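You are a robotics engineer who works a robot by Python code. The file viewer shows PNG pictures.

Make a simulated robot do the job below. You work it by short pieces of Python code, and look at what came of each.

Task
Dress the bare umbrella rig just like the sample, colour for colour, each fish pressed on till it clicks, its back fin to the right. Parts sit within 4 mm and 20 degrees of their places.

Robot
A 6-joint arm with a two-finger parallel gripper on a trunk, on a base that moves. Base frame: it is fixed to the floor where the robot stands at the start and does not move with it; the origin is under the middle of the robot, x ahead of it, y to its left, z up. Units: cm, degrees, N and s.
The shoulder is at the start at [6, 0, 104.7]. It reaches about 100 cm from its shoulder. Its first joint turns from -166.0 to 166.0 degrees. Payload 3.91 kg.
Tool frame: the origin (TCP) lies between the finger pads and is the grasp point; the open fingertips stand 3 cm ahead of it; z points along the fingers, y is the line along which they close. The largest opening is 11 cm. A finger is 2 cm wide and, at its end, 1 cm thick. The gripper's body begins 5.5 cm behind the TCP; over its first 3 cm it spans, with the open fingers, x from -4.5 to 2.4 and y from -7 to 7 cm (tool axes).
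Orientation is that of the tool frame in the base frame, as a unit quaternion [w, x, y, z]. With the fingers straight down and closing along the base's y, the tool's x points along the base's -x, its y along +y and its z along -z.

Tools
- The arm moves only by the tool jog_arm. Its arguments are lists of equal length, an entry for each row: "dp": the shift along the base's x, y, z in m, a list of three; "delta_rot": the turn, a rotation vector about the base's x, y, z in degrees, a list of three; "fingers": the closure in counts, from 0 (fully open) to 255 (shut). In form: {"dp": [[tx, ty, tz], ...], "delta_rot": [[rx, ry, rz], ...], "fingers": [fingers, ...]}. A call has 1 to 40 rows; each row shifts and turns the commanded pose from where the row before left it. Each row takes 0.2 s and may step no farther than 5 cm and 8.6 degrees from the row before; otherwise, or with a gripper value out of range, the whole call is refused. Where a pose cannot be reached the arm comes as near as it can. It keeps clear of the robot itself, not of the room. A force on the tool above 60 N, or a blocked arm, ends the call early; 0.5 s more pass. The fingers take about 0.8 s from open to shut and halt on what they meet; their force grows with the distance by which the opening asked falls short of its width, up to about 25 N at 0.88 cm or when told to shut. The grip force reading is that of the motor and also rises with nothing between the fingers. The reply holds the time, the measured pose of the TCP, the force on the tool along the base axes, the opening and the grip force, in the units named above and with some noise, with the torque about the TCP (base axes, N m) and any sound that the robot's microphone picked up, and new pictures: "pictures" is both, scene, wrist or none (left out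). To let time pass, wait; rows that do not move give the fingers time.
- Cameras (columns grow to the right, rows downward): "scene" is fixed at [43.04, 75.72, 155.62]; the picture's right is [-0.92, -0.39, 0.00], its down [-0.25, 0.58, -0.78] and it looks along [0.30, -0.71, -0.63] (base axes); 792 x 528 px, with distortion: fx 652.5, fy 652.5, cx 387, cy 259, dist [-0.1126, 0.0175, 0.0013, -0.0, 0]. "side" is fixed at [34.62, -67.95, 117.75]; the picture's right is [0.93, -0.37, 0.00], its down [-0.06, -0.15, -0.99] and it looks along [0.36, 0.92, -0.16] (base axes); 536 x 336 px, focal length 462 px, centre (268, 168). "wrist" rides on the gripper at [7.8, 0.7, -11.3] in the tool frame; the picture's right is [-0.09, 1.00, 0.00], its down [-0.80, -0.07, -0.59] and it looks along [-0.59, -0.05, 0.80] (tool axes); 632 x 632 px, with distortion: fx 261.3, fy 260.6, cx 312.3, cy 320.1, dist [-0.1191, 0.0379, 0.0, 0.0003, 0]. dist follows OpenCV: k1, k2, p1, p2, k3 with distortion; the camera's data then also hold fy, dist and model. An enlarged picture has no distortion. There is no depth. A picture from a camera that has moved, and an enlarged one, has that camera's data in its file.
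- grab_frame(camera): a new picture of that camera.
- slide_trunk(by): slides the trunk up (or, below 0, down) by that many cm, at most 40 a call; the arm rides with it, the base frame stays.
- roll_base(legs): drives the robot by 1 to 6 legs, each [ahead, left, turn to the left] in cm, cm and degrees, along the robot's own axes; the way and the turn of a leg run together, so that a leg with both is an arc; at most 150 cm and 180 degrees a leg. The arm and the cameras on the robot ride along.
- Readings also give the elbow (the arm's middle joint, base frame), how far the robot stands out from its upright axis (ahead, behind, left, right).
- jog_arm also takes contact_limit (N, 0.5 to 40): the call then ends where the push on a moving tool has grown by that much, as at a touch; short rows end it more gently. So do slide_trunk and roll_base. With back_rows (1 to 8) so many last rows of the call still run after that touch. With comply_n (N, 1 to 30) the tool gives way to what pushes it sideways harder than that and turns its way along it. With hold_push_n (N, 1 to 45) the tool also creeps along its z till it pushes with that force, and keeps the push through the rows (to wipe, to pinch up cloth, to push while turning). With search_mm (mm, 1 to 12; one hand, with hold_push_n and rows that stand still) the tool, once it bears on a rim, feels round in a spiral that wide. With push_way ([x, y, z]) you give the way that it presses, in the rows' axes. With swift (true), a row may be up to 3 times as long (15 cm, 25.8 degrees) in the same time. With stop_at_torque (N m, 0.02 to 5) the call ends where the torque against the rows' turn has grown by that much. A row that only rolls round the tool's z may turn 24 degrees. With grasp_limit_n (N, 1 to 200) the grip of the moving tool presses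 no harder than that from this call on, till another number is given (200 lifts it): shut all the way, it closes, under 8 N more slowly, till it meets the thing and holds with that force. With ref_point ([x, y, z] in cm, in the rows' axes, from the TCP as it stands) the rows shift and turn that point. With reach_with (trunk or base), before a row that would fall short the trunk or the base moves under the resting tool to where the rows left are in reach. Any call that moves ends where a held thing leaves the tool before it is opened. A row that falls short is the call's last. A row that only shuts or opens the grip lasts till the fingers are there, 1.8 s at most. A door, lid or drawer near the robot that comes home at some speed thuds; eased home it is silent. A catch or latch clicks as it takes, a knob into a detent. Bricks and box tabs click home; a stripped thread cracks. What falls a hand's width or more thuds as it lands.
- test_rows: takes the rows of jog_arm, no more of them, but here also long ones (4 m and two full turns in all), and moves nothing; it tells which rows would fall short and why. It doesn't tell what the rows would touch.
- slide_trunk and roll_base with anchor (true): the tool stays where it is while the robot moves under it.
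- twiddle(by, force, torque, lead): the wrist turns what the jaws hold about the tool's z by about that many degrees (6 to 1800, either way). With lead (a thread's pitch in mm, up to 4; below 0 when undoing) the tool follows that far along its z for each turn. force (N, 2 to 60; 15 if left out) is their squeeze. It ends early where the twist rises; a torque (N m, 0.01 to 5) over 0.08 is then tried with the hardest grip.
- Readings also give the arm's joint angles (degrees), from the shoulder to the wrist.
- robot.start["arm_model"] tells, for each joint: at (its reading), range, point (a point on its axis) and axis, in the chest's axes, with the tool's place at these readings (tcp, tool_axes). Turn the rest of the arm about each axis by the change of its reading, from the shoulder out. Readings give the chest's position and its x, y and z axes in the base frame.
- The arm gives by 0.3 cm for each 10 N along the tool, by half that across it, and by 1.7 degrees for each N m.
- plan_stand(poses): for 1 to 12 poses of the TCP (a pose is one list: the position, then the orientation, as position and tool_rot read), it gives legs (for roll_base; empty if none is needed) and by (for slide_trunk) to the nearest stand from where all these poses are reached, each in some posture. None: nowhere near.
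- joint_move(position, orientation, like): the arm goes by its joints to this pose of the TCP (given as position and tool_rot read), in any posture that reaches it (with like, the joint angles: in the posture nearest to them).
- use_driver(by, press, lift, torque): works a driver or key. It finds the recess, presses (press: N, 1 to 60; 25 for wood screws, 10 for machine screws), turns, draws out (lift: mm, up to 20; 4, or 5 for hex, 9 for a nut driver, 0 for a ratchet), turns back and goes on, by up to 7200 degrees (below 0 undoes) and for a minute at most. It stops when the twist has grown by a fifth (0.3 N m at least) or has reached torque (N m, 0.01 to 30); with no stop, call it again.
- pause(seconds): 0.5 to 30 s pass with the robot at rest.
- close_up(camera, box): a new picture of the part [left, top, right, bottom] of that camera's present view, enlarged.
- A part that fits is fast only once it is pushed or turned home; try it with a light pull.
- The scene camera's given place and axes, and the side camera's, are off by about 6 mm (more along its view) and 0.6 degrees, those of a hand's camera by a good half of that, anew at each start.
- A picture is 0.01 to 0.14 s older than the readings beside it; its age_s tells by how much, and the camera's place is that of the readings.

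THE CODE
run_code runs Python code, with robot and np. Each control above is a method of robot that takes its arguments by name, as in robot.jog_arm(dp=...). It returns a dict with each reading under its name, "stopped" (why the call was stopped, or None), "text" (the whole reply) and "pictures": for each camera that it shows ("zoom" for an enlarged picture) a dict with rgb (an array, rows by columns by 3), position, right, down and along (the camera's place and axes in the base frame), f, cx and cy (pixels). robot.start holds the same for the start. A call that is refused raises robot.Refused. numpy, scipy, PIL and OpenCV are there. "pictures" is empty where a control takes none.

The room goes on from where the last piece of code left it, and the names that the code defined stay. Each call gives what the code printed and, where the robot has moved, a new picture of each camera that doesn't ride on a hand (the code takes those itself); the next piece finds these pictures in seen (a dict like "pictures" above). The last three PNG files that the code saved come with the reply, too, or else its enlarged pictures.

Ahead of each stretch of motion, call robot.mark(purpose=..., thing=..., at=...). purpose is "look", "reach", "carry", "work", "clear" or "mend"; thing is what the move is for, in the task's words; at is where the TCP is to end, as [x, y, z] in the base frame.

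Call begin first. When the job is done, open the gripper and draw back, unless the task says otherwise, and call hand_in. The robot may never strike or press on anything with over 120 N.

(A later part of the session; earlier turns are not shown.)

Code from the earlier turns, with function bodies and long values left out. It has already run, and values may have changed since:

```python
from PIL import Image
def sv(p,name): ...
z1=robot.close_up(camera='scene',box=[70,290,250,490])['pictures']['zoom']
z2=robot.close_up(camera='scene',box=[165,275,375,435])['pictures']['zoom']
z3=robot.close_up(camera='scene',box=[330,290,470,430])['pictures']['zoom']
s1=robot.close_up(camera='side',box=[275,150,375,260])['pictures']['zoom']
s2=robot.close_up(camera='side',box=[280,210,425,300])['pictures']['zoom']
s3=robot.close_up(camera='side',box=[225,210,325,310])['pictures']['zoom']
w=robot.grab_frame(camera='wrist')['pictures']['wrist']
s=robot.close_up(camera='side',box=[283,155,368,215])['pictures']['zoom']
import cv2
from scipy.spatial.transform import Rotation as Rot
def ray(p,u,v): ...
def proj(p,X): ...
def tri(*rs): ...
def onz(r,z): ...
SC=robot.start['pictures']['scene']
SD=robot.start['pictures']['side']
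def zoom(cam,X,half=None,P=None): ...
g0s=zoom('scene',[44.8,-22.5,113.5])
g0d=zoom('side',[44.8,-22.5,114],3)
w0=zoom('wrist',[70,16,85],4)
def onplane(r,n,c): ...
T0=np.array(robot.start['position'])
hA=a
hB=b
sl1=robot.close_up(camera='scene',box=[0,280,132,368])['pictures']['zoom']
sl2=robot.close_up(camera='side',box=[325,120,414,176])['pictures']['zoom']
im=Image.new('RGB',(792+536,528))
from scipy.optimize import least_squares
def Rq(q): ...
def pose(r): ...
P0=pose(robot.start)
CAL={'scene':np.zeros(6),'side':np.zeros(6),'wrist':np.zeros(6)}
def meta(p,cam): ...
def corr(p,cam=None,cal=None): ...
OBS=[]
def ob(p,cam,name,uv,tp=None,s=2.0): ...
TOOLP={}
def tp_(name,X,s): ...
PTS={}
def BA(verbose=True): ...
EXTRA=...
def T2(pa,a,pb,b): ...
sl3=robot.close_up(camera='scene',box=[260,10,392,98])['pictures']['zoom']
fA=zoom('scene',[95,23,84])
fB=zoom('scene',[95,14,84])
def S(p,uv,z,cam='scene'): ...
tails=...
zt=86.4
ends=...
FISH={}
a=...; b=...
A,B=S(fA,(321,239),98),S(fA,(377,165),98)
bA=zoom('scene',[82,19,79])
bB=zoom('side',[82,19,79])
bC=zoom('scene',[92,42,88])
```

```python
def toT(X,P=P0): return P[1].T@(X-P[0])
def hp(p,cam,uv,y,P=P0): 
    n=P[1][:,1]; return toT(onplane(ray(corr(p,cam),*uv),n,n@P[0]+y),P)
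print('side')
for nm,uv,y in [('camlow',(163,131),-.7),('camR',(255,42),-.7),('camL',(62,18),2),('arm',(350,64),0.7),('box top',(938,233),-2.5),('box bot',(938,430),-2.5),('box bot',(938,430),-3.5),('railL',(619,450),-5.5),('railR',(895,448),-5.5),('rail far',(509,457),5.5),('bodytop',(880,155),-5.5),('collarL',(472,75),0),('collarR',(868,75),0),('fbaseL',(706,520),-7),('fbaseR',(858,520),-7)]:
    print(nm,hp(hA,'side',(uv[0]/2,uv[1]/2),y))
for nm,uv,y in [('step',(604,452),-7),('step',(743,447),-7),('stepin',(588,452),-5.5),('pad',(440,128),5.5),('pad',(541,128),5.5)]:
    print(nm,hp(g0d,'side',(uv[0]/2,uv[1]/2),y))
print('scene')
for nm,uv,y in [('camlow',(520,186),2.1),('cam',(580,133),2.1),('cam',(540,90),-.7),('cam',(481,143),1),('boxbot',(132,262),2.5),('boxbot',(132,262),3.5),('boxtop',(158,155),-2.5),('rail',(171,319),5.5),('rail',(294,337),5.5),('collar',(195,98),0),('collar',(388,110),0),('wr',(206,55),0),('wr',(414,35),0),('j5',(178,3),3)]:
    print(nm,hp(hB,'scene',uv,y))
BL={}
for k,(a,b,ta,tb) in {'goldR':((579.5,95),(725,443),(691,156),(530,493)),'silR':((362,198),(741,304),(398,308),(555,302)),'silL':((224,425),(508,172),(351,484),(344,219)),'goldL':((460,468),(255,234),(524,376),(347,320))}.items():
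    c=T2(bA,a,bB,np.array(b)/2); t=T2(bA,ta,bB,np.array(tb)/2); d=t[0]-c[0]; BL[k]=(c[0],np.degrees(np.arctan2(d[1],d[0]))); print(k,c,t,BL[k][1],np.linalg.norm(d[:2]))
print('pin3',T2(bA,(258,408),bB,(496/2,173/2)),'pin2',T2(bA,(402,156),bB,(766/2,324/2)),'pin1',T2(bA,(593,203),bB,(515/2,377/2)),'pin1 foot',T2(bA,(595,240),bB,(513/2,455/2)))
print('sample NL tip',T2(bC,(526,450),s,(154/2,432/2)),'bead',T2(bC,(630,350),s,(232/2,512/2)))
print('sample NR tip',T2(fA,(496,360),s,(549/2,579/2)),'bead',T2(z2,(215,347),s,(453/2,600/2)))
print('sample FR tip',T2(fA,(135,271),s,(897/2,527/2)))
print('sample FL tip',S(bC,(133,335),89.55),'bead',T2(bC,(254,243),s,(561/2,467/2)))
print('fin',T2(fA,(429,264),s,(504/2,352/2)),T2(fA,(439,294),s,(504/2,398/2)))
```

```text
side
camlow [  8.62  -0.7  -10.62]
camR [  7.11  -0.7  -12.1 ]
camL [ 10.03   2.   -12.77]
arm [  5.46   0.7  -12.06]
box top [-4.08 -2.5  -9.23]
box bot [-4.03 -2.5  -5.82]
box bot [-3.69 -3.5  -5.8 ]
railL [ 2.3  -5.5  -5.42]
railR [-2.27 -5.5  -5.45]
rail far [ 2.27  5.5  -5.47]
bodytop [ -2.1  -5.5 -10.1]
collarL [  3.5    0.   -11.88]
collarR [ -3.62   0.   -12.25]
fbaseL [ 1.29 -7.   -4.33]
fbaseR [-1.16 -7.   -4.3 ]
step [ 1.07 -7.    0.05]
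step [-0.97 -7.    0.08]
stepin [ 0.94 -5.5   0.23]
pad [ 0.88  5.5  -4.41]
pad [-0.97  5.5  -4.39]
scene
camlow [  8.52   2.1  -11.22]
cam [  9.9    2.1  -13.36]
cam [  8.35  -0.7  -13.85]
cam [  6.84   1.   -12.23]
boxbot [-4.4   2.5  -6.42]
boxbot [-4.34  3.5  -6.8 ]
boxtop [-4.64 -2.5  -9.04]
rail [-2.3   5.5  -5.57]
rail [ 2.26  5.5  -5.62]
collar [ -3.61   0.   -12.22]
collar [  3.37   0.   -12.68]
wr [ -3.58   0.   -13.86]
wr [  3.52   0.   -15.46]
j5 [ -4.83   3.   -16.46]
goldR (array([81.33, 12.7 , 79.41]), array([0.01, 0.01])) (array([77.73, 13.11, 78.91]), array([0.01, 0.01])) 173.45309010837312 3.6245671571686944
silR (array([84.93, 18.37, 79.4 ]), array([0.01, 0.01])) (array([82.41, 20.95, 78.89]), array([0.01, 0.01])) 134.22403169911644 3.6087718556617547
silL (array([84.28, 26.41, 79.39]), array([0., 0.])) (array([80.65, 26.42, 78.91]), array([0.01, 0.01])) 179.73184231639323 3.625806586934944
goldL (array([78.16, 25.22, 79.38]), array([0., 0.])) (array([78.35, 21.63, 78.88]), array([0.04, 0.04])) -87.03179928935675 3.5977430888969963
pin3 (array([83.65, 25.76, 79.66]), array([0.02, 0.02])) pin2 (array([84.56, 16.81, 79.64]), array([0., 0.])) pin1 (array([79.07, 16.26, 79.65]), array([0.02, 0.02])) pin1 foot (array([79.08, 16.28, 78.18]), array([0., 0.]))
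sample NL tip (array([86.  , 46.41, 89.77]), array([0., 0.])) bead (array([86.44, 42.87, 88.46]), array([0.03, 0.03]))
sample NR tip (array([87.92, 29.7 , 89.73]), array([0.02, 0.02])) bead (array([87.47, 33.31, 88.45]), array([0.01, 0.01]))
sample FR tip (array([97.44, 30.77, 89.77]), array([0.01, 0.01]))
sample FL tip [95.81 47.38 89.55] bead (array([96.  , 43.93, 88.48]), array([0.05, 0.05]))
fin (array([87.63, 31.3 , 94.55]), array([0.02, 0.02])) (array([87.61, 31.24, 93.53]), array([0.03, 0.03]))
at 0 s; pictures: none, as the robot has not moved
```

```python
print('tube',T2(SC,(398,210),SD,(399,263)),'rod',T2(SC,(371,269),SD,(354,260)),'blue',T2(SC,(341,433),SD,(252,225)),'board',T2(SC,(193,451),SD,(233,143)))
def u_(a): return np.array([np.cos(np.radians(a)),np.sin(np.radians(a)),0.])
Z=np.array([0,0,1.])
def Rtool(psi,tilt=0):
    # psi: heading of tool x (camera side); tilt>0 leans the hand's body to the camera side
    x=u_(psi); z=-Z; y=np.cross(z,x); t=np.radians(tilt)
    return np.array([x*np.cos(t)-Z*np.sin(t),y,z*np.cos(t)-x*np.sin(t)]).T
def seg(a,b,r,n=None):
    a=np.array(a,float);b=np.array(b,float); n=n or int(np.linalg.norm(b-a)/.2)+2
    return np.c_[np.linspace(a,b,n),np.full(n,r)]
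def fishpc(nose,a):
    n=np.array(nose,float);f=u_(a)
    L=[np.array([[*(n+Z*h),r] for h,r in zip(np.linspace(.5,6.5,13),np.interp(np.linspace(.5,6.5,13),[0,1,2.6,4.5,6.5],[.45,.75,.95,.75,.4]))])]
    L+=[seg(n+Z*8.1-f*1.15,n+Z*8.1+f*1.15,.13),seg(n+Z*8.1-f*1.15,n+Z*6.6-f*.4,.13),seg(n+Z*8.1+f*1.15,n+Z*6.6+f*.4,.13)]
    L+=[seg(n+Z*5+f*.8,n+Z*4.35+f*2,.13),seg(n+Z*4.35+f*2,n+Z*3.3+f*2.05,.13),seg(n+Z*3.3+f*2.05,n+Z*2.5+f*.9,.13)]
    return np.vstack(L)
def bladepc(bot,a):
    b=np.array(bot,float)+Z*.6;f=u_(a)
    return np.vstack([[[*b,.62]],seg(b+f*.6,b+f*3.6,.1),seg(b+f*1.6+Z*.4,b+f*2.6+Z*.4,.2),seg(b+f*1.6-Z*.3,b+f*2.6-Z*.3,.2)])
RY=6.2
ENV={}
for k,(c,a) in FISH.items(): ENV[k]=fishpc([c[0],c[1]-.07,78.2],a)
ENV['pink']=fishpc([91.73,20.07,78.2],12)
for k,(c,a) in BL.items(): ENV[k]=bladepc([c[0],c[1],78.2],a)
for k,(xy,ba) in {'sNR':((87.47,33.3),-84),'sNL':((86.44,42.87),96),'sFL':((96,43.93),96),'sFR':((97.03,34.36),-84)}.items():
    ENV[k]=np.vstack([fishpc([*xy,90.2],-84),bladepc([*xy,89.05],ba),seg([*xy,88.6],[91.75,38.6,83],.15),[[*xy,88.6,.55]]])
ENV['sC']=fishpc([91.75,38.6,93],-84)
c=np.array([91.77,38.6,80.3]);ex,ey=u_(RY),u_(RY+90)
ENV['sblock']=seg(c-4*ex-5.5*ey,c+4*ex-5.5*ey,.05)
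PTS['Ctop']=onplane(ray(corr(z3,'scene'),381,69),[0,1,0],PTS['Cbead'][1]); print(PTS['Ctop'])
for k in ['NR','NL','FR','FL','C']: ENV['pin'+k]=np.vstack([seg(PTS[k+'bead'],PTS[k+'top'],.15),[[*PTS[k+'bead'],.5]],seg(PTS[k+'bead'],[67.9,16.8,83],.15)])
ENV['tpin1']=seg([79.07,16.26,78.2],[79.07,16.26,79.6],.15);ENV['tpin2']=seg([84.56,16.81,78.2],[84.56,16.81,79.6],.15);ENV['tpin3']=seg([83.65,25.76,78.2],[83.65,25.76,79.6],.15)
t=T2(SC,(398,210),SD,(399,263))[0];ENV['tube']=seg(t,t-Z*10,1.8); t=T2(SC,(371,269),SD,(354,260))[0];ENV['rod']=seg(t,t-Z*10,.6)
t=T2(SC,(341,433),SD,(252,225))[0];ENV['blue']=seg(t,t+ey*14,.5)
ENV['sill']=np.vstack([seg([100.25,46.3,z],[111.1,-53,z],0,400) for z in (100.1,101,102,103)])
ENV['wall']=np.vstack([seg([106.2,44.3,z],[111.05,0,z],0,80) for z in np.arange(80,100,1.5)])
def sdbox(p,lo,hi):
    lo=np.array(lo);hi=np.array(hi);q=np.abs(p-(lo+hi)/2)-(hi-lo)/2
    return np.linalg.norm(np.maximum(q,0),axis=1)+np.minimum(q.max(1),0)
def sdcyl(p,r,z0,z1):
    q=np.c_[np.hypot(p[:,0],p[:,1])-r,np.abs(p[:,2]-(z0+z1)/2)-(z1-z0)/2]
    return np.linalg.norm(np.maximum(q,0),axis=1)+np.minimum(q.max(1),0)
J5R=5.0
def clear(T,R,wd,skip=(),n=3):
    out=[]
    for k,pc in ENV.items():
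        if k in skip: continue
        p=(pc[:,:3]-T)@R; m=p.copy(); m[:,1]=np.abs(m[:,1]); h=wd/2
        D={'tip':sdbox(m,[-1,h,0],[1,h+1,3]),'fing':sdbox(m,[-1.05,h,-4.3],[1.05,h+1.5,0.1]),'fb':sdbox(m,[-1.3,h,-5.5],[1.3,h+1.6,-4.3]),'body':sdbox(p,[-2.4,-5.7,-10.2],[2.4,5.7,-5.4]),'box':sdbox(p,[-4.5,-3.5,-9.5],[-2.3,3.5,-5.8]),'collar':sdcyl(p,3.7,-16.5,-10),'j5':sdcyl(p,J5R,-25,-16.3),'cam':sdbox(p,[6.8,-1,-14],[10.2,2.4,-10.6]),'camarm':sdbox(p,[3.5,0,-13],[7,1.4,-12])}
        d,part=min(((v-pc[:,3]).min(),kk) for kk,v in D.items()); out.append((round(float(d),2),k,part))
    return sorted(out)[:n]
for k,psis in {'goldR':[173.5],'silR':[134],'silL':[205],'goldL':[273,93]}.items():
    for psi in psis:
      for tilt in (-15,-8,0,8,15):
        R=Rtool(psi,tilt); tip=np.array([*BL[k][0][:2],78.45]); 
        if k=='silL': tip-=0.4*u_(psi)
        print(k,psi,tilt,clear(tip-3*R[:,2],R,2.2,skip=[k]))
```

```text
tube (array([ 79.  , -10.34,  90.78]), array([0.03, 0.03])) rod (array([78.56,  2.02, 87.04]), array([0., 0.])) blue (array([69.16, 32.28, 86.4 ]), array([0.26, 0.26])) board (array([ 72.24,  51.88, 104.7 ]), array([1.33, 1.33]))
[67.91 16.8  95.02]
goldR 173.5 -15 [(1.91, 'tpin1', 'tip'), (2.35, 'tpin2', 'fing'), (2.51, 'pinFR', 'cam')]
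goldR 173.5 -8 [(0.96, 'pinFR', 'cam'), (1.89, 'tpin1', 'tip'), (2.6, 'tpin2', 'fing')]
goldR 173.5 0 [(-0.06, 'pinFR', 'cam'), (1.88, 'tpin1', 'tip'), (2.77, 'tpin2', 'tip')]
goldR 173.5 8 [(0.43, 'pinFR', 'cam'), (1.01, 'pinC', 'cam'), (1.73, 'tpin1', 'tip')]
goldR 173.5 15 [(-0.22, 'pinC', 'cam'), (0.51, 'pinFR', 'collar'), (1.58, 'tpin1', 'tip')]
silR 134 -15 [(-0.4, 'tpin2', 'tip'), (-0.14, 'pink', 'body'), (1.21, 'greenN', 'box')]
silR 134 -8 [(-0.4, 'tpin2', 'tip'), (0.04, 'pink', 'body'), (2.35, 'greenN', 'box')]
silR 134 0 [(-0.29, 'tpin2', 'tip'), (0.61, 'pink', 'body'), (3.12, 'orN', 'body')]
silR 134 8 [(-0.25, 'tpin2', 'tip'), (1.73, 'pink', 'body'), (3.1, 'orN', 'body')]
silR 134 15 [(-0.23, 'tpin2', 'tip'), (2.42, 'pink', 'box'), (3.09, 'orN', 'body')]
silL 205 -15 [(-1.31, 'sNR', 'body'), (-0.52, 'orN', 'box'), (0.68, 'tpin3', 'tip')]
silL 205 -8 [(-0.97, 'sNR', 'box'), (0.12, 'orN', 'box'), (0.67, 'tpin3', 'tip')]
silL 205 0 [(-0.36, 'sNR', 'box'), (0.67, 'tpin3', 'tip'), (0.83, 'orN', 'box')]
silL 205 8 [(0.63, 'tpin3', 'tip'), (0.82, 'pinFL', 'cam'), (1.15, 'sNR', 'box')]
silL 205 15 [(-0.99, 'pinFL', 'cam'), (0.63, 'tpin3', 'tip'), (2.39, 'sNR', 'box')]
goldL 273 -15 [(0.37, 'silL', 'tip'), (2.48, 'pinFL', 'body'), (3.23, 'tpin3', 'fing')]
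goldL 273 -8 [(0.37, 'silL', 'tip'), (1.36, 'pinFL', 'body'), (3.23, 'tpin3', 'fing')]
goldL 273 0 [(0.11, 'pinFL', 'body'), (0.38, 'silL', 'tip'), (3.24, 'tpin3', 'fing')]
goldL 273 8 [(-0.06, 'pinFL', 'body'), (0.38, 'silL', 'tip'), (3.07, 'pinFR', 'cam')]
goldL 273 15 [(-0.06, 'pinFL', 'body'), (0.39, 'silL', 'tip'), (2.75, 'pinFR', 'cam')]
goldL 93 -15 [(-0.06, 'pinFL', 'body'), (0.39, 'silL', 'tip'), (3.26, 'tpin3', 'tip')]
goldL 93 -8 [(-0.06, 'pinFL', 'body'), (0.38, 'silL', 'tip'), (3.26, 'tpin3', 'tip')]
goldL 93 0 [(0.11, 'pinFL', 'body'), (0.38, 'silL', 'tip'), (3.24, 'tpin3', 'fing')]
goldL 93 8 [(0.37, 'silL', 'tip'), (1.36, 'pinFL', 'body'), (3.23, 'tpin3', 'fing')]
goldL 93 15 [(0.37, 'silL', 'tip'), (2.28, 'pinFL', 'box'), (3.23, 'tpin3', 'fing')]
at 0 s; pictures: none, as the robot has not moved
```

```python
for k,(c,a) in FISH.items():
    for psi in [(a+180)%360,a%360]:
      if psi<30 or psi>340: continue
      for tilt in (-30,-20,-10,0,10,20,30,40):
        R=Rtool(psi,tilt); g=np.array([c[0],c[1]-.07,78.2+2.8]); T=g-2.2*R[:,2]
        a0=clear(T,R,3,skip=[k],n=2); a1=clear(T+Z*1.5,R,1.5,skip=[k],n=1); a2=clear(T+Z*3,R,1.5,skip=[k],n=2)
        if min(a0[0][0],a2[0][0])>-.7: print(k,round(psi),tilt,a0,a1,a2)
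```

```text
white 176 20 [(-0.22, 'sFR', 'body'), (0.53, 'sNR', 'j5')] [(0.13, 'sFR', 'body')] [(0.09, 'sFR', 'body'), (1.29, 'sNR', 'cam')]
greenF 166 0 [(0.03, 'sill', 'j5'), (1.99, 'orF', 'fing')] [(0.03, 'sill', 'j5')] [(0.03, 'sill', 'j5'), (2.73, 'orF', 'fing')]
greenF 166 10 [(1.69, 'white', 'body'), (2.01, 'pink', 'body')] [(2.88, 'orF', 'fing')] [(2.8, 'orF', 'fing'), (3.11, 'sill', 'j5')]
greenF 166 20 [(0.89, 'pink', 'body'), (1.39, 'white', 'body')] [(2.11, 'pink', 'fing')] [(2.63, 'pink', 'fing'), (2.94, 'orF', 'fing')]
greenF 166 30 [(-0.04, 'pink', 'body'), (1.14, 'orN', 'body')] [(1.15, 'pink', 'fing')] [(1.9, 'pink', 'fing'), (3.12, 'orF', 'fing')]
orN 36 -30 [(0.74, 'pink', 'body'), (1.22, 'sNR', 'body')] [(1.11, 'sNR', 'body')] [(2.11, 'sNR', 'body'), (3.06, 'pink', 'fing')]
orN 36 -20 [(-0.19, 'sNR', 'body'), (1.02, 'pink', 'body')] [(0.24, 'sNR', 'body')] [(0.82, 'sNR', 'body'), (3.33, 'pink', 'fing')]
orN 36 10 [(-0.61, 'sNR', 'body'), (0.49, 'sFR', 'cam')] [(-0.02, 'sNR', 'body')] [(0.07, 'sNR', 'body'), (0.75, 'sFR', 'cam')]
orN 216 -10 [(-0.61, 'sNR', 'body'), (0.92, 'sFR', 'j5')] [(-0.02, 'sNR', 'body')] [(0.07, 'sNR', 'body'), (1.88, 'sFR', 'box')]
orN 216 20 [(-0.19, 'sNR', 'body'), (1.02, 'pink', 'body')] [(0.24, 'sNR', 'body')] [(0.82, 'sNR', 'body'), (3.33, 'pink', 'fing')]
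orN 216 30 [(0.74, 'pink', 'body'), (0.97, 'sNR', 'box')] [(1.11, 'sNR', 'body')] [(2.11, 'sNR', 'body'), (3.06, 'pink', 'fing')]
orN 216 40 [(0.66, 'pink', 'body'), (1.4, 'sNR', 'box')] [(1.81, 'pink', 'body')] [(2.78, 'pink', 'fing'), (2.81, 'sNR', 'body')]
greenN 205 -10 [(1.67, 'orF', 'box'), (1.69, 'pink', 'body')] [(2.85, 'sill', 'j5')] [(3.09, 'sill', 'j5'), (3.62, 'pink', 'fing')]
greenN 205 0 [(2.18, 'pink', 'body'), (2.9, 'orF', 'box')] [(3.45, 'pink', 'fing')] [(3.7, 'pink', 'tip'), (4.23, 'orF', 'tip')]
greenN 205 10 [(2.49, 'pink', 'body'), (3.9, 'orF', 'tip')] [(3.54, 'pink', 'tip')] [(3.69, 'pink', 'tip'), (4.13, 'orF', 'tip')]
greenN 205 20 [(2.7, 'pink', 'tip'), (3.8, 'orF', 'tip')] [(3.53, 'pink', 'tip')] [(3.71, 'pink', 'tip'), (4.08, 'orF', 'tip')]
greenN 205 30 [(2.69, 'pink', 'tip'), (3.54, 'rod', 'cam')] [(3.55, 'pink', 'tip')] [(3.74, 'pink', 'tip'), (4.07, 'orF', 'tip')]
greenN 205 40 [(2.7, 'pink', 'tip'), (3.07, 'rod', 'cam')] [(3.08, 'rod', 'cam')] [(3.27, 'rod', 'cam'), (3.77, 'pink', 'tip')]
orF 111 0 [(0.08, 'sill', 'j5'), (1.29, 'greenN', 'fing')] [(0.08, 'sill', 'j5')] [(0.08, 'sill', 'j5'), (2.41, 'greenN', 'tip')]
orF 111 10 [(0.95, 'sill', 'j5'), (1.07, 'greenN', 'fing')] [(0.92, 'sill', 'j5')] [(0.95, 'sill', 'j5'), (2.43, 'greenN', 'tip')]
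orF 111 20 [(0.95, 'greenN', 'fing'), (1.07, 'greenF', 'body')] [(1.76, 'sill', 'j5')] [(1.76, 'sill', 'j5'), (2.48, 'greenN', 'tip')]
orF 111 30 [(-0.04, 'greenF', 'body'), (0.94, 'greenN', 'fing')] [(1.45, 'greenF', 'body')] [(2.41, 'sFR', 'cam'), (2.45, 'greenF', 'fing')]
orF 291 -30 [(-0.41, 'pink', 'box'), (-0.12, 'greenF', 'box')] [(0.78, 'pink', 'box')] [(2.26, 'pink', 'box'), (2.45, 'greenF', 'fing')]
orF 291 -20 [(0.57, 'greenF', 'box'), (0.81, 'pink', 'box')] [(1.76, 'sill', 'j5')] [(1.76, 'sill', 'j5'), (2.48, 'greenN', 'tip')]
orF 291 -10 [(0.95, 'sill', 'j5'), (1.07, 'greenN', 'fing')] [(0.92, 'sill', 'j5')] [(0.95, 'sill', 'j5'), (2.43, 'greenN', 'tip')]
orF 291 0 [(0.08, 'sill', 'j5'), (1.29, 'greenN', 'fing')] [(0.08, 'sill', 'j5')] [(0.08, 'sill', 'j5'), (2.41, 'greenN', 'tip')]
at 0 s; pictures: none, as the robot has not moved
```

```python
def q_(R): 
    x,y,z,w_=Rot.from_matrix(R).as_quat(); return [w_,x,y,z]
print(robot.plan_stand(poses=[[98.3,15,84]+q_(Rtool(111,15)),[97,27,84]+q_(Rtool(195,10)),[62.6,21,96]+q_(Rtool(96,0)),[63.6,11.4,96]+q_(Rtool(276,0))])['text'])
robot.mark(purpose='reach',thing='gold blade',at=[63.3,-9.5,112.9])
r=robot.roll_base(legs=[[18.5,13,0]]); print(r['text'])
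for i in range(4):
    g=robot.grab_frame(camera='wrist'); print(g.keys() if i==0 else '',g['pictures']['wrist']['position'],g['pictures']['wrist']['along'].round(4).tolist())
```

```text
legs: [[30.0, 7.5, 0.0]]
by: 0.0
time: 2.0
position: [63.23, -9.74, 112.87]
tool_rot: [-0.001, 0.0, 1.0, 0.001]
contact_force: [-0.2, -0.1, 0.2]
torque: [0.02, 0.03, 0.0]
gripper_width: 11.0
grip_force: 0.0
joint angles: [21.8, 20.7, 0.0, 82.7, 0.0, 76.6, -21.8]
elbow: [34.08, 8.99, 146.61]
trunk travel left (down, up): [-46.2, 7.8]
robot x, y, heading: [18.23, 12.75, 0.0]
stands out: [52.1, 28.0, 28.0, 29.6]
chest position: [18.46, 12.67, 104.73]
chest axes: [[1.0, 0.0, -0.0008], [0.0, 1.0, 0.0005], [0.0008, -0.0005, 1.0]]
dict_keys(['stopped', 'text', 'taken', 'pictures']) [ 55.34  -8.93 124.06] [0.5898, -0.0516, -0.806]
 [ 55.34  -8.93 124.06] [0.5898, -0.0516, -0.806]
 [ 55.34  -8.93 124.06] [0.5898, -0.0516, -0.806]
 [ 55.34  -8.93 124.06] [0.5898, -0.0516, -0.806]
at 2 s; pictures: scene, side
```

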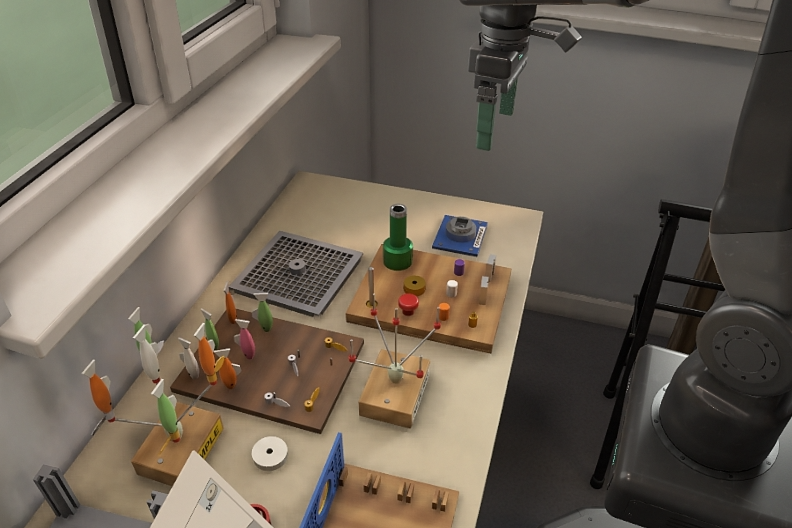

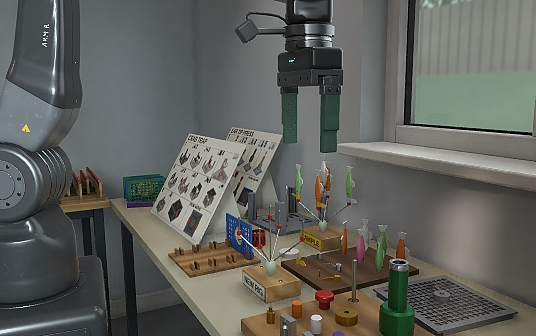

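```python
P1=pose(r); LAST=r
def up(p,k=2): return Image.fromarray(p['rgb']).resize((p['rgb'].shape[1]*k,p['rgb'].shape[0]*k),Image.LANCZOS)
def mont(ims,name):
    ims=[Image.fromarray(i['rgb']) if isinstance(i,dict) else i for i in ims]
    im=Image.new('RGB',(sum(i.width for i in ims),max(i.height for i in ims)));x=0
    for i in ims: im.paste(i,(x,0));x+=i.width
    im.save(name)
g1s=zoom('scene',P1[0]+Z*2,5); g1d=zoom('side',P1[0]+Z*2,3)
sv(g1s,'a.png'); up(g1d).save('b.png')
w1=zoom('wrist',[68,14,84],3); sv(w1,'c.png')
print(g['text'])
```

```text
taken
at 2 s; pictures: a.png, b.png, c.png
```

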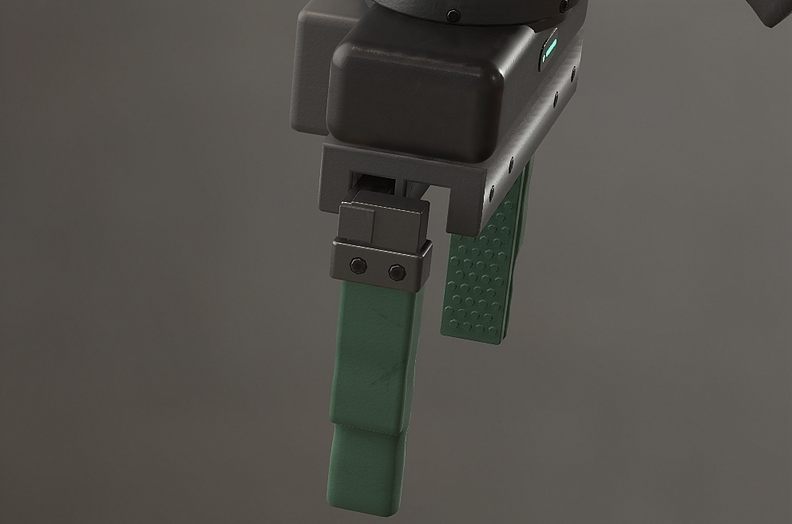

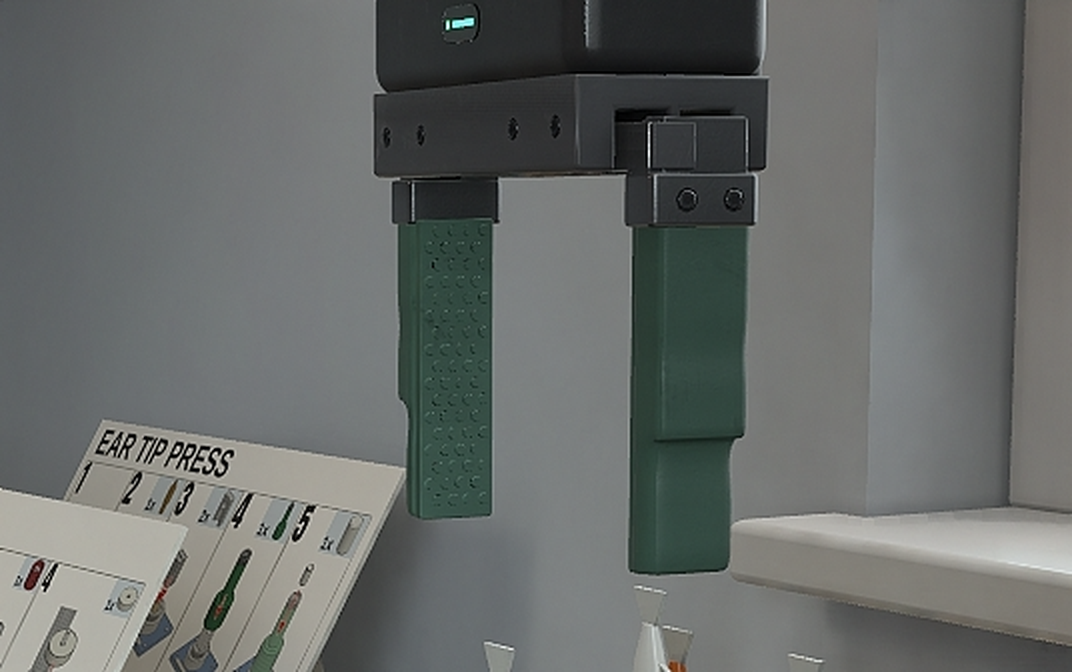

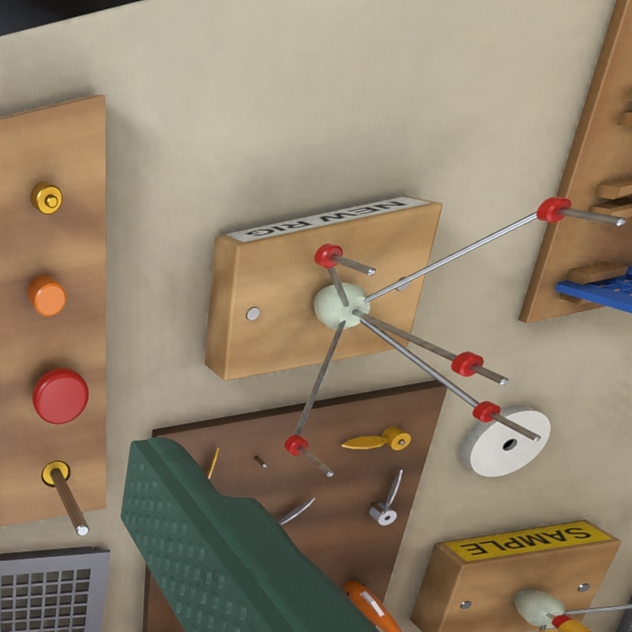

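```python
for k,uv in {'screwR':(252.5,313),'NRbead':(328,256),'NLbead':(554,210),'Cbead':(467,364),'FRbead':(296,445),'FLbead':(486,411),'NRtop':(371,270),'NLtop':(620,222),'Ctop':(504,380),'FRtop':(330,474),'FLtop':(536,438),'sscrewL':(583,587),'sscrewR':(465,604),'silL':(386,517),'disc':(509,444)}.items(): ob(w1,'wrist',k,uv,s=1.5)
tp_('tipRi+',[1,-5.5,3],.06); tp_('tipRi-',[-1,-5.5,3],.06)
ob(g1s,'scene','tipRi+',(500,345),P1,2); ob(g1s,'scene','tipRi-',(440,335),P1,2); ob(g1s,'scene','tipLo',(362,511),P1,2)
ob(g1d,'side','tipLi+',(421/2,519/2),P1,1.5); ob(g1d,'side','tipLi-',(493/2,517/2),P1,1.5); ob(g1d,'side','tipRo',(688/2,573/2),P1,2)
for i,(y,a,b) in enumerate([(4.3,(492,193),(386,137)),(2.4,(511,164),(420,135)),(-2.4,(556,98),(513,129)),(-4.3,(573,74),(555,126))]):
    tp_(f'rs{i}',[2.35,y,-6.4],[.1,.5,.5]); ob(g1s,'scene',f'rs{i}',a,P1,1.5); ob(g1d,'side',f'rs{i}',np.array(b)/2,P1,1.5)
for i,uv in enumerate([(474,356),(402.5,361),(226,372),(162,374.5)]): ob(w,'wrist',f'rs{i}',uv,P0,1.5)
BA()
from scipy.spatial.transform import Slerp
from scipy.ndimage import gaussian_filter1d
def cnt(wd): return int(round(np.clip(255*(1-wd/11),0,255)))
FING=0
def path(wps,start=None,v=3.5,rnd=1.2,acc=1.2):
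    T,R=start or pose(LAST); Ts=[T]+[np.array(a[0],float) for a in wps]; Rs=Rot.from_matrix([R]+[a[1] for a in wps])
    L=[max(np.linalg.norm(Ts[i+1]-Ts[i]),np.degrees((Rs[i+1]*Rs[i].inv()).magnitude())*v/8.0,1e-3) for i in range(len(wps))]
    s=np.r_[0,np.cumsum(L)]; g=np.linspace(0,s[-1],600); P=np.array([np.interp(g,s,np.array(Ts)[:,j]) for j in range(3)]).T
    if len(wps)>1 and rnd>0:
        Pp=np.vstack([2*P[0]-P[:0:-1],P,2*P[-1]-P[-2::-1]]); P=gaussian_filter1d(Pp,min(rnd/(g[1]-g[0]),140),axis=0)[599:1199]
    n=1
    while True:
        st=np.minimum(np.minimum(np.arange(n)+.6,np.arange(n)[::-1]+.4)*acc,v)
        if st.sum()>=s[-1]: break
        n+=1
    u=np.minimum(np.cumsum(st)/st.sum()*s[-1],s[-1])
    return [(T,R)]+list(zip(np.array([np.interp(u,g,P[:,j]) for j in range(3)]).T,Slerp(s,Rs)(u).as_matrix()))
def rows(pa): 
    return dict(dp=[((b[0]-a[0])/100).tolist() for a,b in zip(pa,pa[1:])],delta_rot=[np.degrees(Rot.from_matrix(b[1]@a[1].T).as_rotvec()).tolist() for a,b in zip(pa,pa[1:])])
HELD=None
def check(pa,wd,skip=()):
    best={}
    for i,(a,b) in enumerate(zip(pa,pa[1:])):
        for t in (.33,.66,1):
            T=a[0]*(1-t)+b[0]*t; R=Slerp([0,1],Rot.from_matrix([a[1],b[1]]))(t).as_matrix()
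            o=clear(T,R,wd,skip,4)
            if HELD is not None:
                H=HELD[:,:3]@R.T+T
                for k,pc in ENV.items():
                    if k in skip or k in('wall',): continue
                    o.append((round(float((np.linalg.norm(H[:,None]-pc[None,:,:3],axis=2)-HELD[:,3:]-pc[:,3]).min()),2),k,'held'))
            for d,k,p in o:
                kk=(k,p=='held')
                if kk not in best or d<best[kk][0]: best[kk]=(d,k,p,i)
    return len(pa)-1,sorted(best.values())[:5]
def rep(r):
    print({k:r[k] for k in r if k in('time','stopped','position','contact_force','torque','gripper_width','grip_force','joint angles')},{k:r[k] for k in r if k not in robot.start})
def go(pa,wd=None,**kw):
    global LAST,FING
    rw=rows(pa); n=len(rw['dp'])
    f=[FING]*n if wd is None else ([cnt(wd)]*n if np.isscalar(wd) else [cnt(x) for x in wd])
    FING=f[-1]; LAST=robot.jog_arm(fingers=f,**rw,**kw); rep(LAST)
    T,R=pose(LAST); print('err',T-pa[-1][0],np.degrees(Rot.from_matrix(R@pa[-1][1].T).as_rotvec()),'tip',T+3*R[:,2]); return LAST
def at(tip,R,d=3): return (np.array(tip,float)-d*R[:,2],R)
Rg=Rtool(173.5,-14); c=PTS['goldR']
pa=path([at([c[0]-1,c[1]-1,98],Rg),at([c[0],c[1],86],Rg)],rnd=2.5); print(check(pa,2.6))
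```

```text
rms 0.37062654370022247 {'scene': array([-0.82,  0.13,  0.38,  0.06, -0.27, -0.21]), 'side': array([-0.31,  0.04,  0.08, -0.04, -0.19,  0.49]), 'wrist': array([-0.2 ,  0.39, -0.13, -0.03, -0.22,  0.06])}
Cbead [67.97 16.71 92.53] [0.07 0.12 0.09]
Ctop [67.97 16.66 94.87] [0.07 0.12 0.09]
FLbead [72.23 21.96 88.53] [0.08 0.12 0.09]
FLtop [72.23 21.92 92.09] [0.08 0.12 0.09]
FRbead [73.25 12.42 88.54] [0.08 0.12 0.09]
FRtop [73.25 12.4  92.11] [0.07 0.11 0.08]
NLbead [62.7  20.97 88.54] [0.08 0.12 0.09]
NLtop [62.71 20.95 92.1 ] [0.08 0.12 0.09]
NRbead [63.72 11.38 88.54] [0.07 0.11 0.09]
NRtop [63.69 11.37 92.08] [0.07 0.11 0.08]
disc [79.81 33.75 78.02] [0.12 0.15 0.14]
goldR [81.33 12.52 79.34] [0.1  0.13 0.11]
pin1 [79.08 16.04 79.56] [0.1  0.13 0.11]
pin2 [84.52 16.58 79.63] [0.11 0.14 0.12]
rs0 [ 2.3   4.63 -6.45] [0.05 0.1  0.06]
rs1 [ 2.31  2.57 -6.45] [0.05 0.1  0.06]
rs2 [ 2.33 -2.46 -6.47] [0.05 0.1  0.06]
rs3 [ 2.33 -4.49 -6.45] [0.05 0.11 0.06]
screwL [67.52 20.85 80.37] [0.09 0.13 0.11]
screwR [68.4  12.47 80.37] [0.09 0.12 0.11]
silL [84.27 26.15 79.28] [0.11 0.14 0.12]
silR [84.92 18.18 79.32] [0.11 0.14 0.12]
sscrewL [91.37 42.5  80.36] [0.13 0.17 0.12]
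sscrewR [92.23 34.14 80.36] [0.13 0.16 0.11]
tipLi+ [1.   5.5  2.99] [0.05 0.06 0.05]
tipLi- [-0.98  5.5   3.01] [0.05 0.06 0.05]
tipLo [0.   6.49 3.02] [0.05 0.07 0.06]
tipRi+ [ 1.01 -5.51  2.99] [0.05 0.06 0.05]
tipRi- [-0.97 -5.5   3.01] [0.05 0.06 0.05]
tipRo [ 0.01 -6.49  2.99] [0.06 0.08 0.06]
(15, [(6.43, 'pinFR', 'tip', 12), (6.5, 'goldR', 'tip', 14), (6.66, 'tpin2', 'tip', 14), (6.8, 'tpin1', 'tip', 14), (7.75, 'rod', 'tip', 13)])
at 2 s; pictures: none, as the robot has not moved
```

```python
robot.mark(purpose='reach',thing='gold blade',at=list(at([c[0],c[1],78.6],Rg)[0]))
go(pa,2.6); P2=pose(LAST)
w2=robot.grab_frame(camera='wrist')['pictures']['wrist']
w2a=zoom('wrist',[81,18,79],3,w2); w2b=zoom('wrist',[68,16,90],2,w2)
g2s=zoom('scene',P2[0]+Z*2,5); g2d=zoom('side',P2[0]+Z*2,5)
mont([w2a,w2b],'a.png'); sv(g2s,'b.png'); up(g2d).save('c.png')
```

```text
{'stopped': None, 'time': 6.2, 'position': [81.71, 12.43, 88.86], 'contact_force': [0.4, -0.3, 0.0], 'torque': [0.02, 0.01, 0.01], 'gripper_width': 2.61, 'grip_force': 0.0, 'joint angles': [-5.2, 57.6, 0.0, 63.1, 2.6, 72.8, 10.7]} {"joints allow a turn about the tool's z of": [160.0, -180.0]}
err [-0.34 -0.01 -0.05] [-0.32  0.05  0.07] tip [80.99 12.49 85.95]
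at 6 s; pictures: scene, side, a.png, b.png, c.png
```

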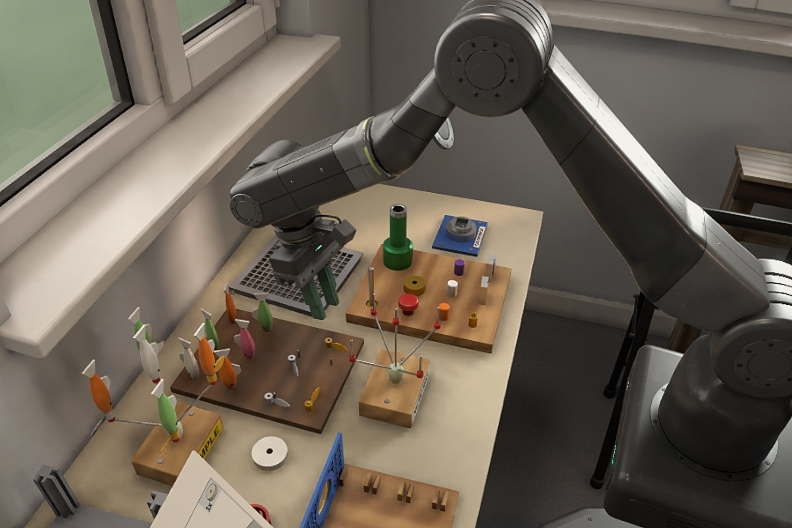

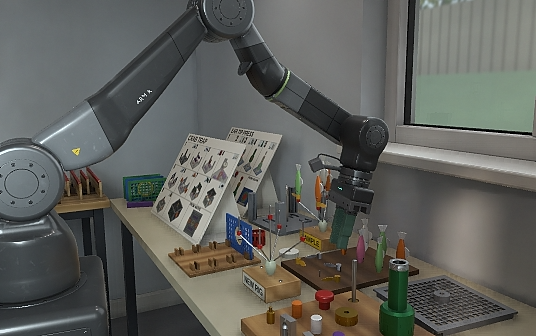

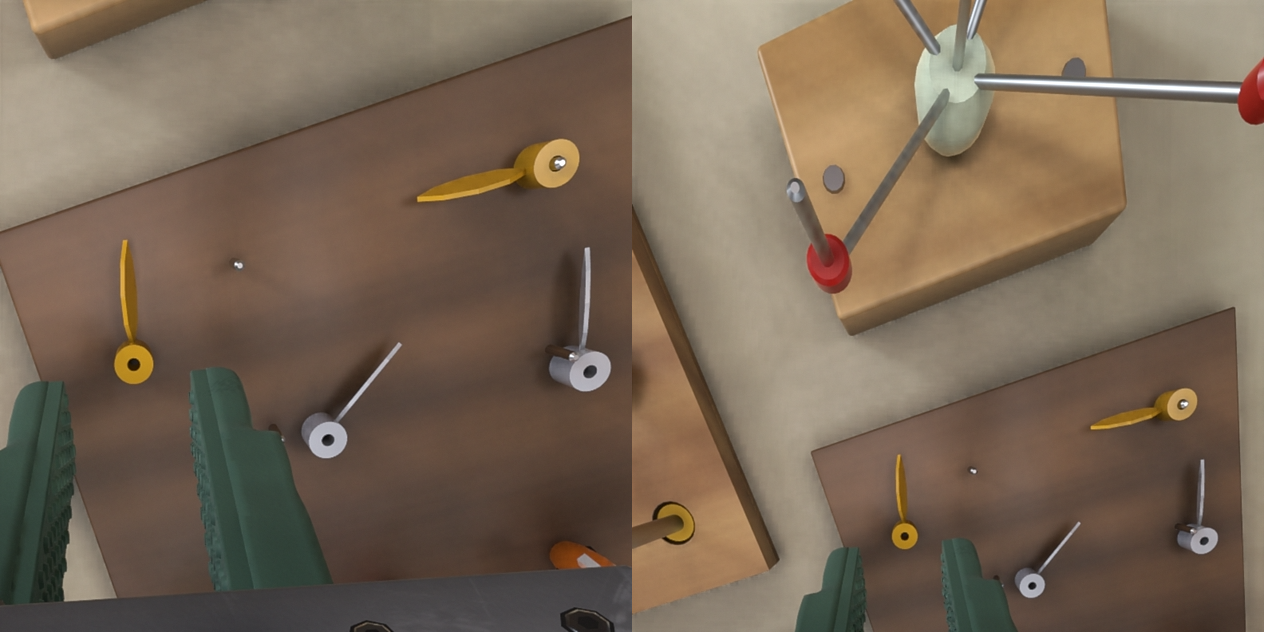

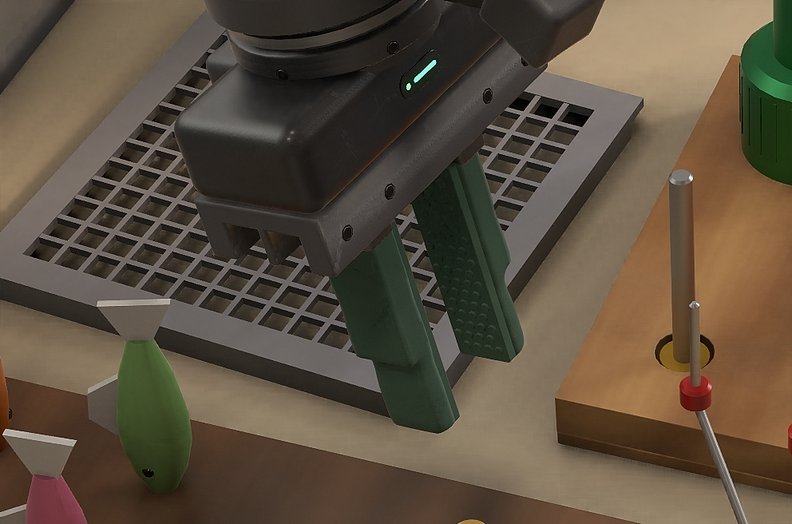

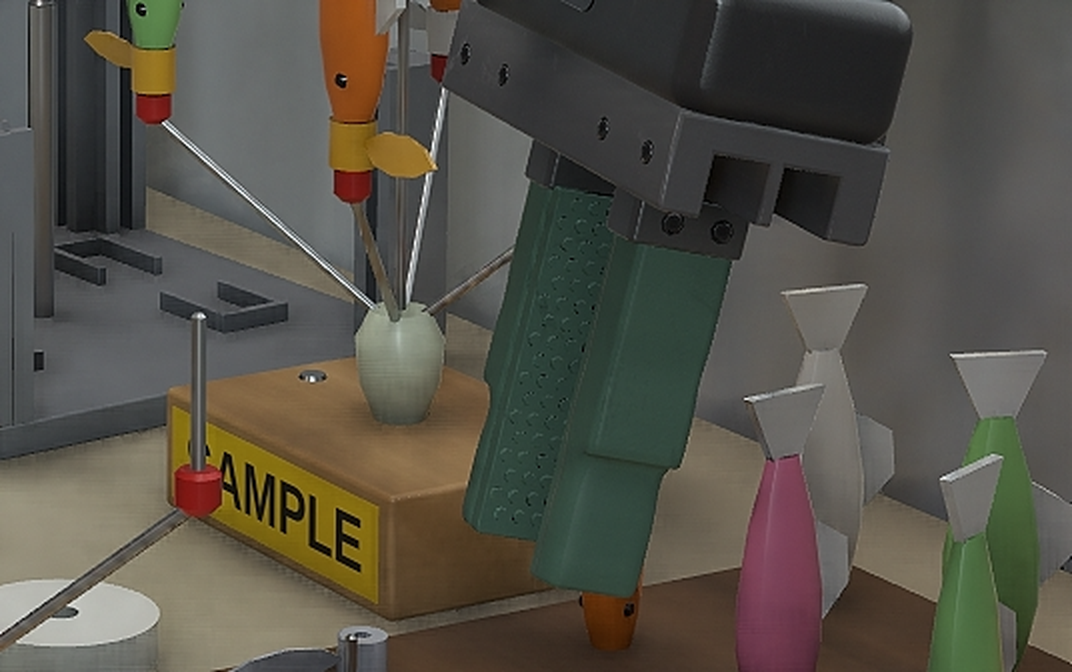

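```python
def camRT(p):
    U,_,Vt=np.linalg.svd(np.array([p['right'],p['down'],p['along']]).T); return np.array(p['position']),U@Vt
for P,p in ((P0,w),(P1,w1),(P2,w2)):
    C,Rc=camRT(p); print(P[1].T@(C-P[0]),np.degrees(Rot.from_matrix(P[1].T@Rc).as_rotvec()))
for k,uv in {'goldR':(133.5,364.5),'silR':(327.5,439.5),'silL':(590,371.5),'pin1':(238.5,264.5),'pin3':(574,355),'pin4':(560,162)}.items(): ob(w2a,'wrist',k,uv,s=1.5)
for k,uv in {'FRtop':(794-632,188),'screwR':(834-632,178),'screwL':(1074-632,70)}.items(): ob(w2b,'wrist',k,uv,s=2)
for k,a,b in [('pin3',(258,408),(496,173)),('pin4',(460,461),(257,221)),('goldR',(579.5,95),(725,443)),('silR',(362,198),(741,304)),('silL',(224,425),(508,172))]: ob(bA,'scene',k,a,s=1.2); ob(bB,'side',k,np.array(b)/2,s=1)
for i,(a,b) in enumerate([((348,233),(465,53)),((390,191),(503,74)),((488,96),(603,127)),(None,(647,151))]):
    if a: ob(g2s,'scene',f'rs{i}',a,P2,1.5)
    ob(g2d,'side',f'rs{i}',np.array(b)/2,P2,1.5)
ob(g2d,'side','FRtop',(199/2,315/2),s=1); ob(g2s,'scene','FRtop',(694.5,304),s=1)
BA()
j1=zoom('scene',P2[0]-18*P2[1][:,2],3.5); j2=zoom('side',P2[0]-18*P2[1][:,2],3.5)
sv(j1,'a.png'); up(j2).save('b.png')
print(LAST['text'])
```

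```text
[  7.9    0.77 -11.19] [-27.6  -30.04  91.53]
[  7.91   0.83 -11.17] [-27.53 -30.15  91.54]
[  7.81   0.73 -11.27] [-27.72 -30.23  91.59]
rms 0.48125373008123523 {'scene': array([-0.78,  0.17,  0.44,  0.06, -0.25, -0.37]), 'side': array([-0.17,  0.07,  0.13,  0.01, -0.36,  0.61]), 'wrist': array([-0.17,  0.38, -0.19,  0.08, -0.15,  0.04])}
Cbead [67.83 16.77 92.59] [0.05 0.1  0.06]
Ctop [67.84 16.72 94.93] [0.05 0.1  0.07]
FLbead [72.06 22.02 88.61] [0.05 0.1  0.05]
FLtop [72.08 21.98 92.15] [0.05 0.1  0.06]
FRbead [73.1  12.49 88.61] [0.05 0.1  0.05]
FRtop [73.1  12.45 92.15] [0.04 0.09 0.05]
NLbead [62.55 21.02 88.61] [0.05 0.1  0.05]
NLtop [62.57 21.   92.17] [0.05 0.1  0.06]
NRbead [63.59 11.44 88.62] [0.05 0.1  0.05]
NRtop [63.57 11.43 92.14] [0.05 0.1  0.06]
disc [79.59 33.8  78.11] [0.07 0.1  0.09]
goldR [81.15 12.55 79.38] [0.05 0.09 0.06]
pin1 [78.9  16.1  79.62] [0.05 0.09 0.07]
pin2 [84.32 16.66 79.68] [0.06 0.1  0.07]
pin3 [83.45 25.6  79.64] [0.05 0.09 0.06]
pin4 [78.   25.05 79.63] [0.05 0.09 0.06]
rs0 [ 2.3   4.7  -6.48] [0.04 0.09 0.05]
rs1 [ 2.3   2.63 -6.48] [0.04 0.09 0.05]
rs2 [ 2.3  -2.42 -6.48] [0.04 0.09 0.05]
rs3 [ 2.31 -4.49 -6.45] [0.04 0.09 0.05]
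screwL [67.32 20.9  80.45] [0.05 0.1  0.06]
screwR [68.24 12.53 80.45] [0.05 0.09 0.06]
silL [84.08 26.23 79.36] [0.05 0.09 0.06]
silR [84.73 18.21 79.37] [0.05 0.09 0.06]
sscrewL [91.09 42.54 80.45] [0.08 0.11 0.06]
sscrewR [91.97 34.2  80.45] [0.07 0.1  0.06]
tipLi+ [1.01 5.51 2.97] [0.05 0.06 0.05]
tipLi- [-0.97  5.51  3.  ] [0.05 0.06 0.04]
tipLo [0.01 6.48 3.01] [0.05 0.07 0.06]
tipRi+ [ 1.01 -5.51  2.99] [0.05 0.06 0.05]
tipRi- [-0.97 -5.5   3.01] [0.05 0.06 0.05]
tipRo [ 0.01 -6.48  2.98] [0.06 0.08 0.05]
time: 6.2
position: [81.71, 12.43, 88.86]
tool_rot: [-0.122, 0.056, 0.991, 0.004]
contact_force: [0.4, -0.3, 0.0]
torque: [0.02, 0.01, 0.01]
gripper_width: 2.61
grip_force: 0.0
joint angles: [-5.2, 57.6, 0.0, 63.1, 2.6, 72.8, 10.7]
elbow: [57.56, 15.94, 132.26]
joints allow a turn about the tool's z of: [160.0, -180.0]
trunk travel left (down, up): [-46.2, 7.8]
robot x, y, heading: [18.25, 12.76, 0.0]
stands out: [73.2, 28.0, 28.0, 28.0]
chest position: [18.5, 12.7, 104.68]
chest axes: [[1.0, 0.0, -0.0019], [0.0, 1.0, -0.0001], [0.0019, 0.0001, 1.0]]
at 6 s; pictures: a.png, b.png
```

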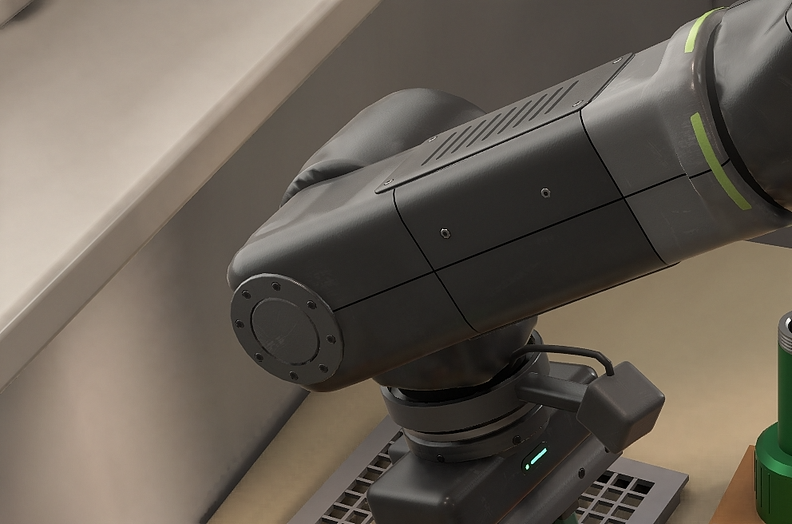

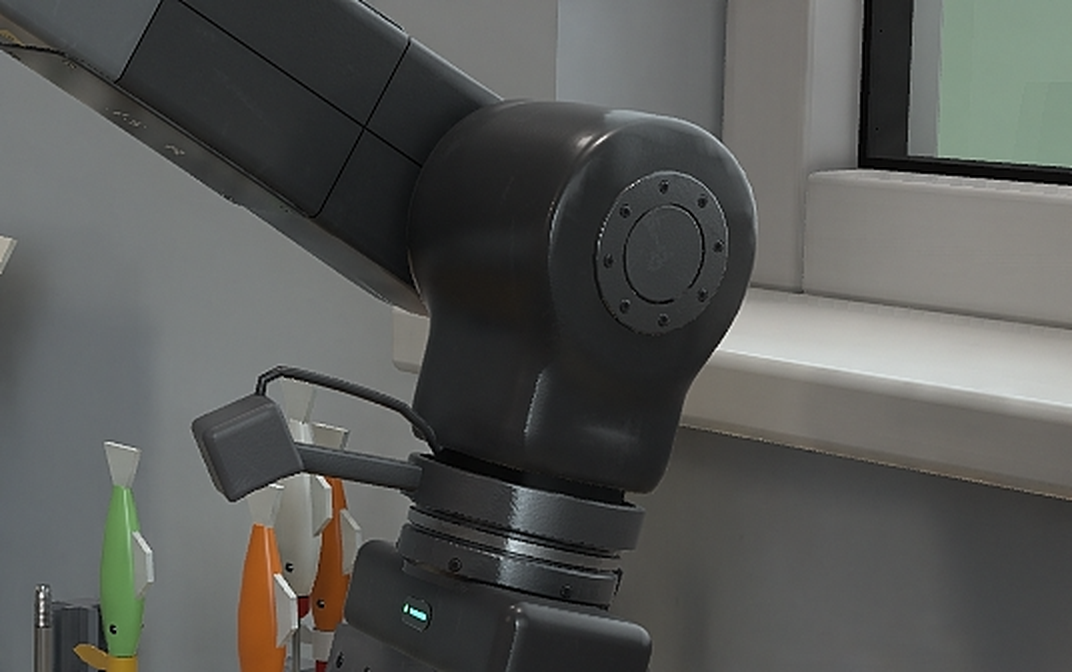

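```python
AM=robot.start['arm_model']; CH=(np.array([18.48,12.69,104.7]),np.eye(3))
def fk(q,ch=None):
    ch=ch or CH; R=np.eye(3);t=np.zeros(3);fr=[]
    for i in range(7):
        ax=np.array(AM['axis'][i]);p=np.array(AM['point'][i])
        fr.append((ch[0]+ch[1]@(R@p+t),ch[1]@R@ax))
        Ri=Rot.from_rotvec(ax*np.radians(q[i]-AM['at'][i])).as_matrix(); t=R@(p-Ri@p)+t; R=R@Ri
    return ch[0]+ch[1]@(R@np.array(AM['tcp'])+t),ch[1]@R@np.array(AM['tool_axes']).T,fr
for rr in (robot.start,r,LAST):
    T,R,fr=fk(rr['joint angles'],(np.array(rr['chest position']),np.array(rr['chest axes']).T)); print(T,rr['position'])
wc=P2[0]-20.5*P2[1][:,2]; ax=fr[5][1]; print(wc,fr[5])
def online(rr,o,d): 
    X,e=tri(rr,(o,d/np.linalg.norm(d))); return (X-o)@d,2*e[0]
print('left cap',online(ray(corr(j1,'scene'),283,332),wc,ax),'right cap',online(ray(corr(j2,'side'),664/2,255/2),wc,ax))
print('r right',online(ray(corr(j2,'side'),757/2,225/2),wc,ax),online(ray(corr(j2,'side'),600/2,107/2),wc,ax))
for uv in [(228,275),(231,320),(320,391),(400,370),(470,334)]: print('left',onplane(ray(corr(j1,'scene'),*uv),ax,ax@wc+8)-wc)
print('under forearm',onplane(ray(corr(j2,'side'),400/2,309/2),ax,ax@wc+8)-wc)
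MT=np.array([7.84,0.75,-11.25]); MR=Rot.from_matrix([P[1].T@camRT(p)[1] for P,p in ((P0,w),(P1,w1),(P2,w2))]).mean().as_matrix()
def wpose(p):
    C,Rc=camRT(p); R=Rc@MR.T; return C-R@MT,R
wz=zoom('wrist',P2[0]+3*P2[1][:,2],6,w2)
def draw(p,cam,X,col=(255,0,255),k=1):
    im=np.array(up(p,k)) if k>1 else p['rgb'].copy()
    for x in X:
        u,v=(proj(corr(p,cam),x))*k; cv2.drawMarker(im,(int(round(u)),int(round(v))),col,cv2.MARKER_CROSS,11,1)
    return Image.fromarray(im)
W=wpose(wz); h=LAST['gripper_width']/2
draw(wz,'wrist',[PTS['goldR']]+[W[0]+W[1]@np.array([1,y,z]) for y in(-h,h) for z in(3,0)]).save('a.png')
```

```text
[ 44.65 -22.6  112.88] [44.81, -22.53, 112.91]
[ 63.17  -9.8  113.02] [63.23, -9.74, 112.87]
[81.78 12.33 89.03] [81.71, 12.43, 88.86]
[ 86.66  11.99 108.75] (array([ 86.65,  11.89, 108.94]), array([-0.07,  1.  ,  0.04]))
left cap (np.float64(10.082305943435003), np.float64(0.13075224985137895)) right cap (np.float64(-3.6437429132419603), np.float64(0.0090324908107213))
r right (np.float64(-7.20103850398883), np.float64(1.2483383693199164)) (np.float64(0.240770691400143), np.float64(3.8194145586646933))
left [2.97 8.19 0.87]
left [ 3.13  8.28 -1.14]
left [-0.35  8.14 -3.53]
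left [-3.88  7.83 -1.74]
left [-6.89  7.54  0.53]
under forearm [-1.41  8.04 -2.78]
at 6 s; pictures: a.png
```

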